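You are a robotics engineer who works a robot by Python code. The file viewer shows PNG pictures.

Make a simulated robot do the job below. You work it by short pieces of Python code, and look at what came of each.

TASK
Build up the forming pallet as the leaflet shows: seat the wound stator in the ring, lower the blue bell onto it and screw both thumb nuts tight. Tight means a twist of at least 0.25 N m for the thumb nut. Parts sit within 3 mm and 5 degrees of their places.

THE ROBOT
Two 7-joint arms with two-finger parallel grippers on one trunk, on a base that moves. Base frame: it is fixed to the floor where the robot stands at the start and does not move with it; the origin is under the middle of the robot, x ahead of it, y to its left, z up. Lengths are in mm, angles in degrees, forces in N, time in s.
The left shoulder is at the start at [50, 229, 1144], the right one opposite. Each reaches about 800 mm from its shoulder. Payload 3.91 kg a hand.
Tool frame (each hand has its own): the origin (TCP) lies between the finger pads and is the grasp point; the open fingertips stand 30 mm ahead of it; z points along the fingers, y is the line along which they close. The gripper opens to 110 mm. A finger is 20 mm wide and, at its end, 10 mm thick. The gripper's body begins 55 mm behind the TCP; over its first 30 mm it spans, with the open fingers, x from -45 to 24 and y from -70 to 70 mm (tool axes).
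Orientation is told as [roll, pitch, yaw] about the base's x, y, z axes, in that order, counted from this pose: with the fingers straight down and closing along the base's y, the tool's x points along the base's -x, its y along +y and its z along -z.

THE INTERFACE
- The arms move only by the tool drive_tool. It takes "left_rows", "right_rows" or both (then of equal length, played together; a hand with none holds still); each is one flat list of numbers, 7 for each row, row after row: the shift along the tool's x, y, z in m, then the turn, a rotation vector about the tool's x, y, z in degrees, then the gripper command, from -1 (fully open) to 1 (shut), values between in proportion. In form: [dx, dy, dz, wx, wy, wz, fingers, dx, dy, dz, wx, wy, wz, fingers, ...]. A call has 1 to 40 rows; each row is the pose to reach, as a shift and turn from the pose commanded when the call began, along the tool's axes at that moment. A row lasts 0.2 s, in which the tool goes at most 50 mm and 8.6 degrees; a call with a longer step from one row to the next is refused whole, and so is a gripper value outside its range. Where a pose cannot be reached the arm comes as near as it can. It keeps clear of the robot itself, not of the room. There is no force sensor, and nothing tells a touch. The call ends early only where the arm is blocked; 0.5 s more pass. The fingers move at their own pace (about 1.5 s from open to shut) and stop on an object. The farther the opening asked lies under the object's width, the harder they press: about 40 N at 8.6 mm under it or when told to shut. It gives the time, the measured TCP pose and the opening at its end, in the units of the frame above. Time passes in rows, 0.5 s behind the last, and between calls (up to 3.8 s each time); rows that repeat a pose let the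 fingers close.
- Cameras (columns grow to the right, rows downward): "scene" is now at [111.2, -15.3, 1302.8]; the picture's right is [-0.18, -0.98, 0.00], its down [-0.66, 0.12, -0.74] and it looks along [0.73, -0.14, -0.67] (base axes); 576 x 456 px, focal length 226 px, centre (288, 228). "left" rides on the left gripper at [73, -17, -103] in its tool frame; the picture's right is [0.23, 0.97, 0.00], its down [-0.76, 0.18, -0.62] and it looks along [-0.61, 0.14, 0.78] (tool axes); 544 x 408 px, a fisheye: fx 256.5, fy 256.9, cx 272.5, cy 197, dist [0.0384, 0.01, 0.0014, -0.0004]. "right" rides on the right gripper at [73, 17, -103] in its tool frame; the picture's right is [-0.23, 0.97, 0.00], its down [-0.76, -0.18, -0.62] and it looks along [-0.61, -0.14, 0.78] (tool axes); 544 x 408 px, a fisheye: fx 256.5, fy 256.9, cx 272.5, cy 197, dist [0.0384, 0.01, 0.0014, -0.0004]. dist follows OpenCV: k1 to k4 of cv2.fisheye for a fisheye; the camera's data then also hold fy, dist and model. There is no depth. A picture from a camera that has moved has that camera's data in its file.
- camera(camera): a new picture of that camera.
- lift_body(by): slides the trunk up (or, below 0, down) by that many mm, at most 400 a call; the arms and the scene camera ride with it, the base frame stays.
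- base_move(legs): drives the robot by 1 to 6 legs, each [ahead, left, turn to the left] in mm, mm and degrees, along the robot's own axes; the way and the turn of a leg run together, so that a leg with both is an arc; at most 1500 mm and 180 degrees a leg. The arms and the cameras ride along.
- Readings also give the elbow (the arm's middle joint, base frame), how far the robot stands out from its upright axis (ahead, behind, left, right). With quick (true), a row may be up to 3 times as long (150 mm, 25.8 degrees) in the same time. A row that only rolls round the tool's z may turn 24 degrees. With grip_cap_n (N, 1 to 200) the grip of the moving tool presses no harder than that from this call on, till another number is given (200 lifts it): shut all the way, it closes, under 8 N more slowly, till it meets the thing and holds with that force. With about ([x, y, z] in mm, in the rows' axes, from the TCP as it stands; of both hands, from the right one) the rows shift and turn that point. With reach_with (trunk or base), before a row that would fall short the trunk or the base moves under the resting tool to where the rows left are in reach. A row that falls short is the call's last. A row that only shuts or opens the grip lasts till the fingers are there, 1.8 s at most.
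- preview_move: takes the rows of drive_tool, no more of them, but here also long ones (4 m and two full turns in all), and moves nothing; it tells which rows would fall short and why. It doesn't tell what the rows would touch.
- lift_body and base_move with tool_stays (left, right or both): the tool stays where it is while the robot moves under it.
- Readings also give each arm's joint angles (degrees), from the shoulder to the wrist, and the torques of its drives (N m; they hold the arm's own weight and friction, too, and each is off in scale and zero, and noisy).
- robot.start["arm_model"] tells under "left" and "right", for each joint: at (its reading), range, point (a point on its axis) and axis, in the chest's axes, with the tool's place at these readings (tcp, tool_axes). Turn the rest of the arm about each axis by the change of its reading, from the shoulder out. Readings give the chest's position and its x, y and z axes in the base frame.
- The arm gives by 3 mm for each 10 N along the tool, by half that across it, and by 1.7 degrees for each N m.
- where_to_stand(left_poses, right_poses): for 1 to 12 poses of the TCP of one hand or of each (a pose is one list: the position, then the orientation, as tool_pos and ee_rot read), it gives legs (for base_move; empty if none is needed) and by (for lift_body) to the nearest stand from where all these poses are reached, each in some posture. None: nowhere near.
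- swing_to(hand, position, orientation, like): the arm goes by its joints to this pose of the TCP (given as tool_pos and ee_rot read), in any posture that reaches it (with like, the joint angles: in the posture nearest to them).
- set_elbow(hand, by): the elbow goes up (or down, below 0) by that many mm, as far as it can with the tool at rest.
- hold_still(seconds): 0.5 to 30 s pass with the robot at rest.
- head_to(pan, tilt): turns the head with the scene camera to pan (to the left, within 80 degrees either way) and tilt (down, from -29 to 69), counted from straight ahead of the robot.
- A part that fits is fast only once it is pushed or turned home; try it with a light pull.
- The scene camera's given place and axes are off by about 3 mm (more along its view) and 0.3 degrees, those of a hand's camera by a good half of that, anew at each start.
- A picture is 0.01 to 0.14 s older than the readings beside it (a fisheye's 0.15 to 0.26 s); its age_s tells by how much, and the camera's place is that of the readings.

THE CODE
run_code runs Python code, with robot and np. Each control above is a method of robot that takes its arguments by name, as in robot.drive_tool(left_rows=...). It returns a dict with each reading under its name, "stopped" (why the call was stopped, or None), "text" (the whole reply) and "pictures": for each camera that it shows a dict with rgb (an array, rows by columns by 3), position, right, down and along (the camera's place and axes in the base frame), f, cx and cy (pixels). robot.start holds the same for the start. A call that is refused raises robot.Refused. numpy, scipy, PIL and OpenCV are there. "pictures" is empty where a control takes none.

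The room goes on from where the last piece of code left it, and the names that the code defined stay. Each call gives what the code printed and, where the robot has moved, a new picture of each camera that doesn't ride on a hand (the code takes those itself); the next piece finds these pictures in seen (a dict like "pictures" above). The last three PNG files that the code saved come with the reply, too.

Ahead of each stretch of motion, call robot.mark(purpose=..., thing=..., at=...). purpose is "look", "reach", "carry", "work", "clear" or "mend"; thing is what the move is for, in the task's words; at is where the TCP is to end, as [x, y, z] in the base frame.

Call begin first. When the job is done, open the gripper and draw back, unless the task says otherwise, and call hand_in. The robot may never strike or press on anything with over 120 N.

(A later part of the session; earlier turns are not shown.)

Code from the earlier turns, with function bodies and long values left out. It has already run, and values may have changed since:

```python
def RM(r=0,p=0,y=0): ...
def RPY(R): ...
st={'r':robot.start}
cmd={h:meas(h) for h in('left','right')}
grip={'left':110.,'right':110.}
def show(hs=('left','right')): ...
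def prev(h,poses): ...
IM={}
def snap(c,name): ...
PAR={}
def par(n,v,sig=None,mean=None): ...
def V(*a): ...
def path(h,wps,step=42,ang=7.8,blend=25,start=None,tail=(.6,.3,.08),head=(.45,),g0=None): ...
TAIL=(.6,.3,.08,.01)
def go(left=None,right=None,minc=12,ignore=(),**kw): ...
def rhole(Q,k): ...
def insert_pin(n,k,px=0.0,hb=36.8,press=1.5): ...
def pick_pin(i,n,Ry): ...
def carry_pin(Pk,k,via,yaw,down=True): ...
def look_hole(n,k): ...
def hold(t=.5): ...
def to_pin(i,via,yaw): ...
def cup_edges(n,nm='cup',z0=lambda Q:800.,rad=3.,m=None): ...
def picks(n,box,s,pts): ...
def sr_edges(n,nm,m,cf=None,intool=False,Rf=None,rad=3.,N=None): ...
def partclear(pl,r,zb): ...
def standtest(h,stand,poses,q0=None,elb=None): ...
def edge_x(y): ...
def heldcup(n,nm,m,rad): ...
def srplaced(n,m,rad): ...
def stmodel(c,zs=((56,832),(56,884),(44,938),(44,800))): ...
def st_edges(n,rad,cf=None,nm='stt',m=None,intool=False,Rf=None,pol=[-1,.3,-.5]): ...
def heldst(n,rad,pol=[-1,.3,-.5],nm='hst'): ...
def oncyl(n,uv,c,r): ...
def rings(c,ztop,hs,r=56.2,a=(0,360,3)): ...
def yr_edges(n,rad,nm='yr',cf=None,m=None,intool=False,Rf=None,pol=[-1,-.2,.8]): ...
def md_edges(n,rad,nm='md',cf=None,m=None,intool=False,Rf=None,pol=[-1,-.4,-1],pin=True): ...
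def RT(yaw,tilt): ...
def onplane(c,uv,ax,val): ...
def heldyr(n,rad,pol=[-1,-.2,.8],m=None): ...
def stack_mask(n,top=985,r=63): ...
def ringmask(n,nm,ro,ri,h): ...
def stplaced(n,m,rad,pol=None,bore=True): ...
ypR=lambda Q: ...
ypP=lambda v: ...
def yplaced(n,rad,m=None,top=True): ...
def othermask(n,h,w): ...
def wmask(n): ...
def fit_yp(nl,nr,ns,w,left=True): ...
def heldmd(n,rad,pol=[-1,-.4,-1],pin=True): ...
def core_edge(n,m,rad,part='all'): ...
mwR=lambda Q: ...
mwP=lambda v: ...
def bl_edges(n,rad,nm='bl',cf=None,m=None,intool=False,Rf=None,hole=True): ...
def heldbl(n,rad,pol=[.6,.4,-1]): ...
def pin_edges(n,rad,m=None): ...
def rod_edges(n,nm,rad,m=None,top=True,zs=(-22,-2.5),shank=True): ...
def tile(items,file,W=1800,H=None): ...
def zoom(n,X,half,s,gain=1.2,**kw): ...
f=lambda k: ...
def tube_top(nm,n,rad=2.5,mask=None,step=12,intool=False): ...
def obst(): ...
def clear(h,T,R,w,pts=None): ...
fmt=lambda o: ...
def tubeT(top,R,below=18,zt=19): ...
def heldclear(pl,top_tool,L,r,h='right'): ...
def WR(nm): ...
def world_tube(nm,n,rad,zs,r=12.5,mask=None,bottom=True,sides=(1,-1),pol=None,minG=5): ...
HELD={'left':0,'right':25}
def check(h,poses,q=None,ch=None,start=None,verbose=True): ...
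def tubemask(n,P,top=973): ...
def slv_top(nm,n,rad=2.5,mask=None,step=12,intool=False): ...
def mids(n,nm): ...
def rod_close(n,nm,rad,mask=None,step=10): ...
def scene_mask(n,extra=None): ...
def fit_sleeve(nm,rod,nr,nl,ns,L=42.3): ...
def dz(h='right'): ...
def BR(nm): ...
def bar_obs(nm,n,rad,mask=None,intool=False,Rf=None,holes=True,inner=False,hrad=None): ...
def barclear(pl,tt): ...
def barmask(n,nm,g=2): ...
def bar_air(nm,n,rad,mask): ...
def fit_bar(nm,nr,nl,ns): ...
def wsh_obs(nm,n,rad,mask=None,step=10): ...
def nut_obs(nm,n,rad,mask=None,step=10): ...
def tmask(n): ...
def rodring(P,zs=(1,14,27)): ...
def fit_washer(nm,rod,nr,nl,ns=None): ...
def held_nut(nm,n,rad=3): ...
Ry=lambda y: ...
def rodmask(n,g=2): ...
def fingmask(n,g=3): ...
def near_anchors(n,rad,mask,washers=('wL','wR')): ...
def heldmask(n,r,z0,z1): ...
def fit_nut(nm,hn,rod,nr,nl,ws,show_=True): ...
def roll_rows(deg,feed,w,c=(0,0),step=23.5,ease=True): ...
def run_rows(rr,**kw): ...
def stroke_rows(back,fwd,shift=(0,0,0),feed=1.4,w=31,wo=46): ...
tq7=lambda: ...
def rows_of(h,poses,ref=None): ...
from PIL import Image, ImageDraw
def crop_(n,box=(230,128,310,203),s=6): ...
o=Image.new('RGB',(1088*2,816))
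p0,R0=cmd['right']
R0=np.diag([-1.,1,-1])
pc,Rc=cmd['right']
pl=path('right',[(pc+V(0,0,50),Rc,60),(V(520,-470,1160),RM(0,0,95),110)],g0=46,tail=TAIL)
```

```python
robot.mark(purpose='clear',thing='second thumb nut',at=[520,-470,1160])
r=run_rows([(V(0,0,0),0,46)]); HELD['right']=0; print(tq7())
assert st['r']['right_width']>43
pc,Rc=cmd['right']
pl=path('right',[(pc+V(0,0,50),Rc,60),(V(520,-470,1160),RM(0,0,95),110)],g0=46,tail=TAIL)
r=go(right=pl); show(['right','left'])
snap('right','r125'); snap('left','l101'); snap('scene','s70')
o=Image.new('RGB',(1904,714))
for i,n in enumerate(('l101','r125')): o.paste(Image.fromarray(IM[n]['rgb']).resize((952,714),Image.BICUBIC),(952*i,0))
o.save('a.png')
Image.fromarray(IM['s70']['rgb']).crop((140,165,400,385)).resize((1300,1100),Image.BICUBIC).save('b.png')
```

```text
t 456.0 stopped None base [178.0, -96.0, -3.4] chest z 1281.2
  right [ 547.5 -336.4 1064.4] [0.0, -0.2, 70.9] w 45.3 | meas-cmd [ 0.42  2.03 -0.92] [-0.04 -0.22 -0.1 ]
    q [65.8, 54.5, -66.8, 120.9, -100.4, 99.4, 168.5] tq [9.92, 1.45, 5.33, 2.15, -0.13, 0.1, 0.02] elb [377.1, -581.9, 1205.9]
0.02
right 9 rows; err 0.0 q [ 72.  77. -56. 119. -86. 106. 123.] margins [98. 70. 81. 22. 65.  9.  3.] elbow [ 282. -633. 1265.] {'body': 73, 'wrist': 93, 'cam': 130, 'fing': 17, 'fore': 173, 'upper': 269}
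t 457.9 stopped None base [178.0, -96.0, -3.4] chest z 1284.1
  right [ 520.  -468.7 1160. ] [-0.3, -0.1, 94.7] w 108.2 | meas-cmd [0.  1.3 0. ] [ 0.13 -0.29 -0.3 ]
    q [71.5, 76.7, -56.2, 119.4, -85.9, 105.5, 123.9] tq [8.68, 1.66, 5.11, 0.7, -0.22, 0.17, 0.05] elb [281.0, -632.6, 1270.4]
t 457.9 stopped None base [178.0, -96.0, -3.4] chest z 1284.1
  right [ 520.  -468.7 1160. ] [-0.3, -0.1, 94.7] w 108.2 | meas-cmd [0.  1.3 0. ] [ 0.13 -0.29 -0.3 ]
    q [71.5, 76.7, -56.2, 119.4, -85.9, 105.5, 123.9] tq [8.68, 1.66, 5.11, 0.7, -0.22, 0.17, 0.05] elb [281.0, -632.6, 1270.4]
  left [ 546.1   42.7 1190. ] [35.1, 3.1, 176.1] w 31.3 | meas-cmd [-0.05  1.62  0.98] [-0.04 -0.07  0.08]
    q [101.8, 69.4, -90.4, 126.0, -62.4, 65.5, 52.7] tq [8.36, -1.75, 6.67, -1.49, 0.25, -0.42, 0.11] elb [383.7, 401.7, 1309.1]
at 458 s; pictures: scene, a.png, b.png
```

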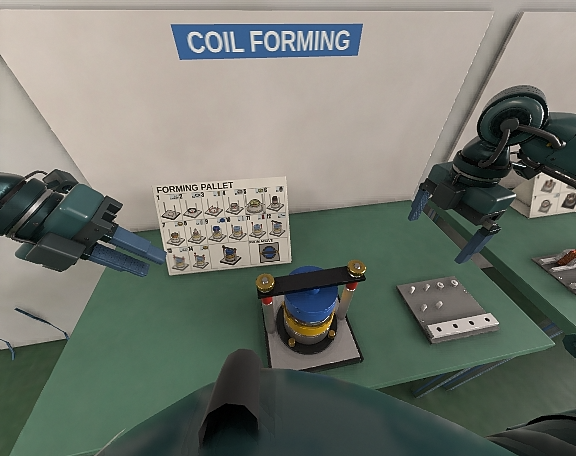

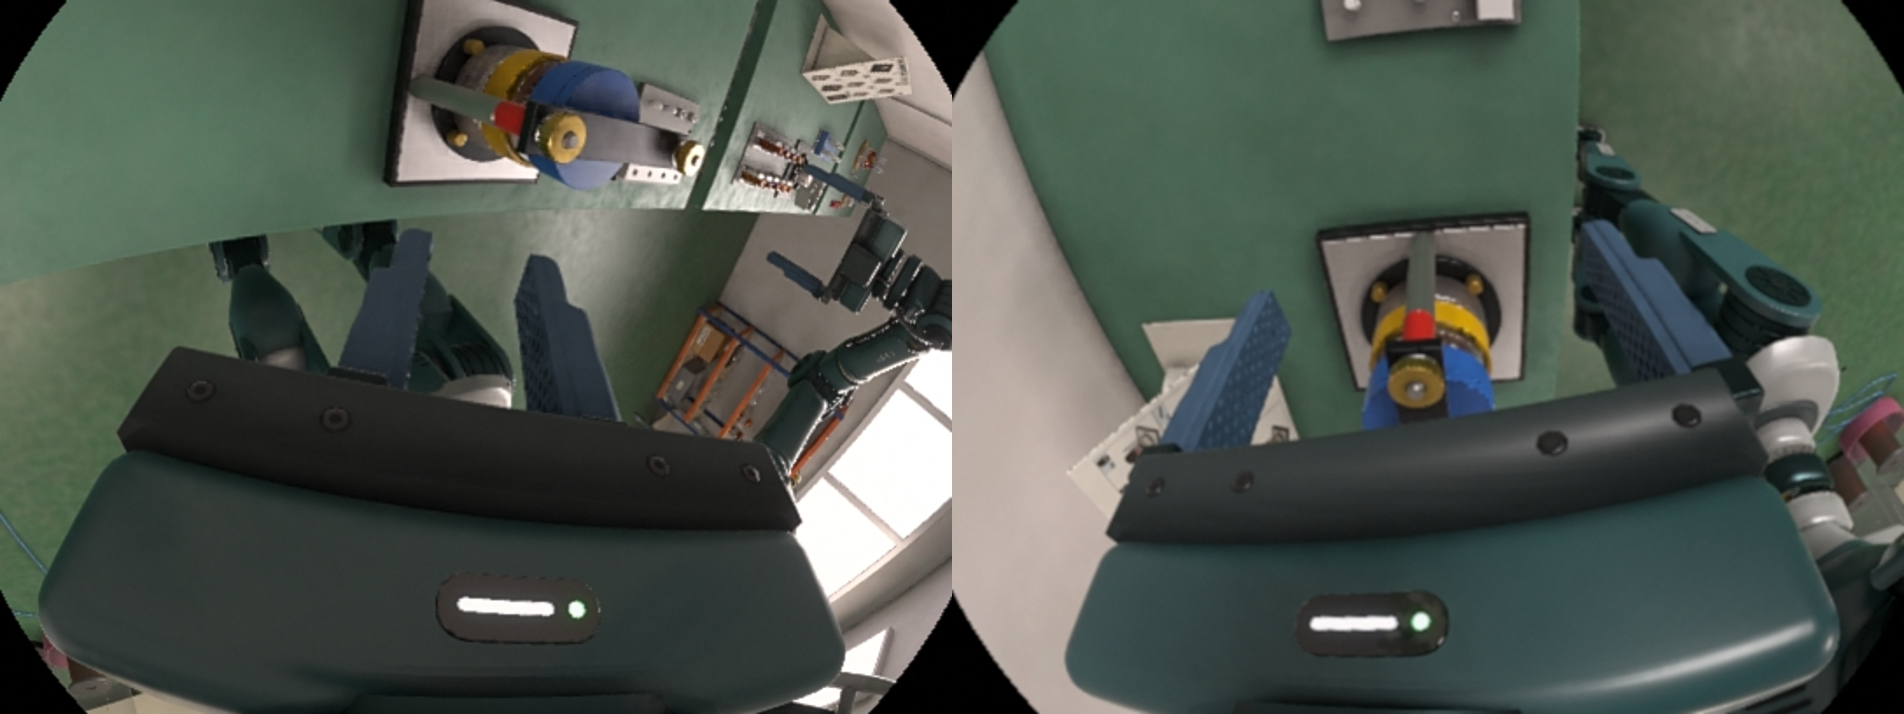

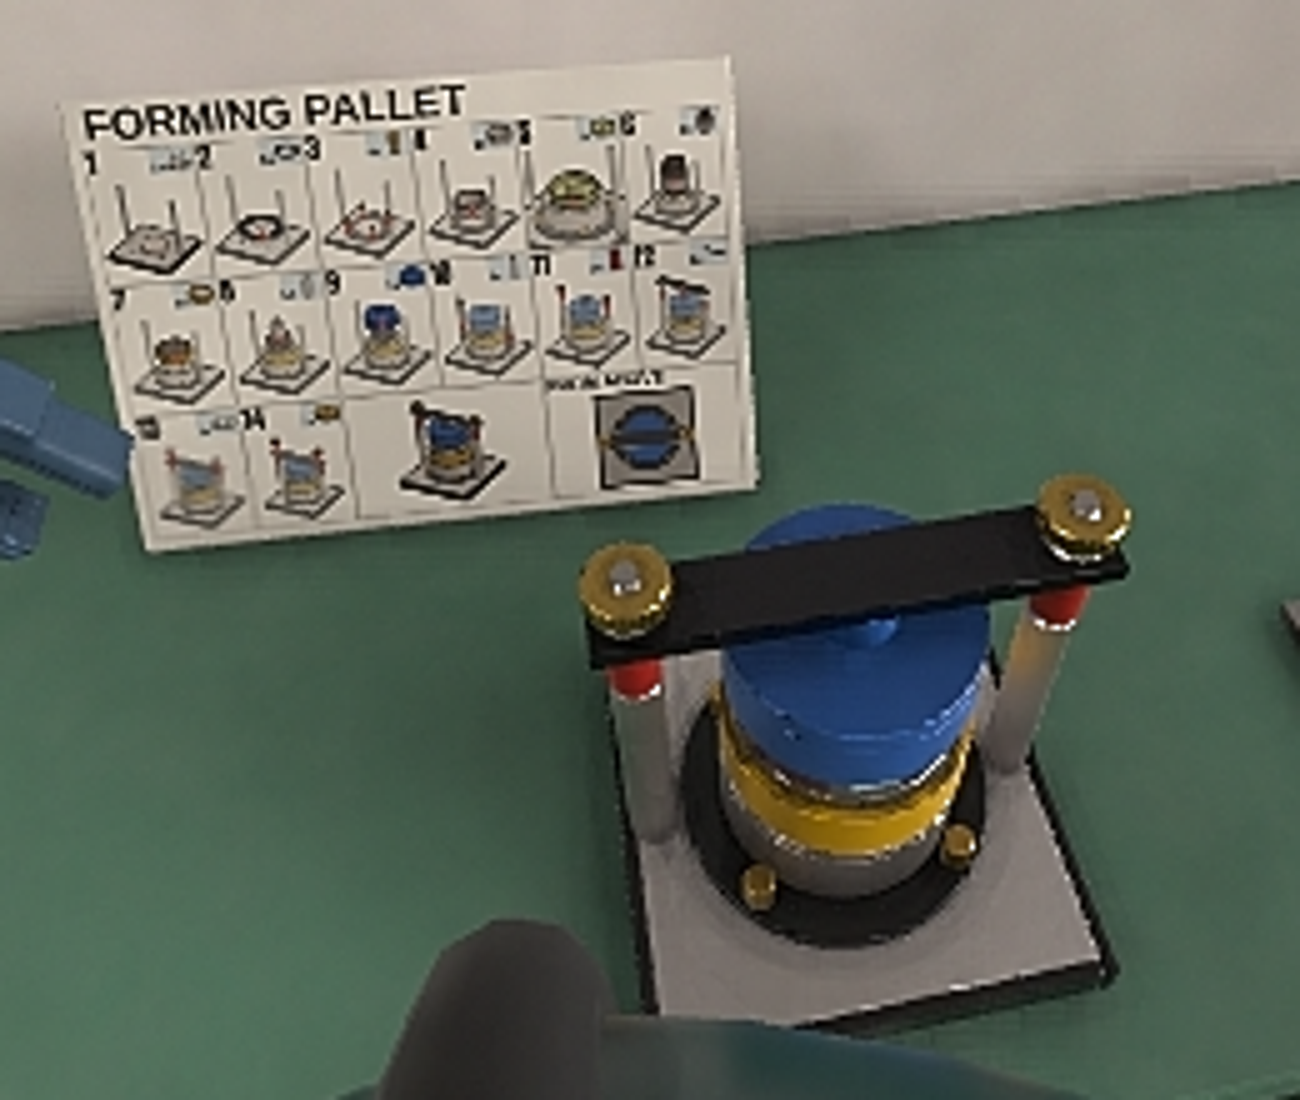

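```python
def cr(n,box,s):
    im=Image.fromarray(IM[n]['rgb']).crop(box).resize(((box[2]-box[0])*s,(box[3]-box[1])*s),Image.BICUBIC); ImageDraw.Draw(im).text((4,4),n,fill=(255,255,0)); return im
a=cr('l95',(215,0,415,120),4); b=cr('l101',(215,0,415,120),4); c=cr('r125',(200,115,340,250),4); d=cr('s70',(380,260,520,355),5)
o=Image.new('RGB',(1600,1020)); o.paste(a,(0,0)); o.paste(b,(800,0)); o.paste(c,(0,480)); o.paste(d,(800,480)); o.save('a.png')
import cv2
def g(n): return cv2.cvtColor(IM[n]['rgb'],cv2.COLOR_RGB2GRAY).astype(np.float32)
for nm,(x0,y0,x1,y1) in {'plate':(218,20,262,110),'left nut':(302,60,338,97),'ring/stator':(262,20,305,50),'bell':(318,32,366,66)}.items():
    t=g('l95')[y0:y1,x0:x1]; M=np.array([[1,0,x0],[0,1,y0]],np.float32)
    cc,M=cv2.findTransformECC(t,g('l101'),M,cv2.MOTION_TRANSLATION,(3,100,1e-6),None,1)
    print(nm,round(cc,3),np.round(M[:,2]-[x0,y0],2))
```

```text
plate 1.0 [-0.01 -0.01]
left nut 0.948 [-0.02  0.03]
ring/stator 0.994 [-0.05 -0.03]
bell 0.97 [-0.16 -0.05]
at 458 s; pictures: a.png
```

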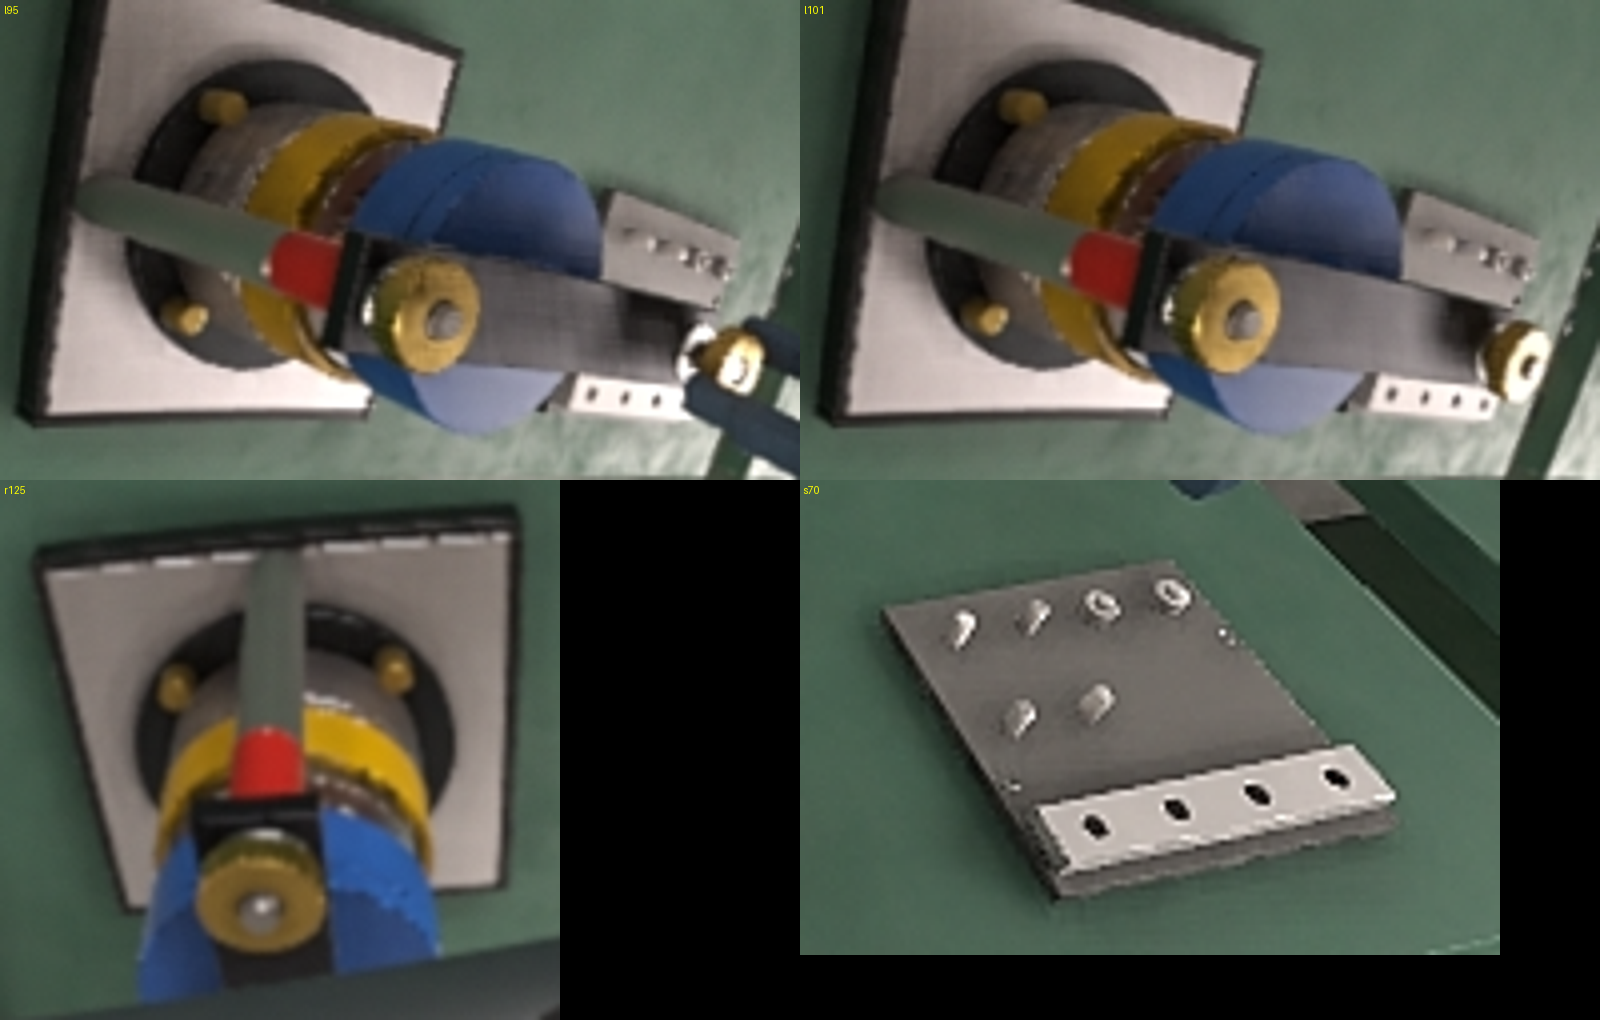

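Request:
hand_in()

```text
Handed in.
```

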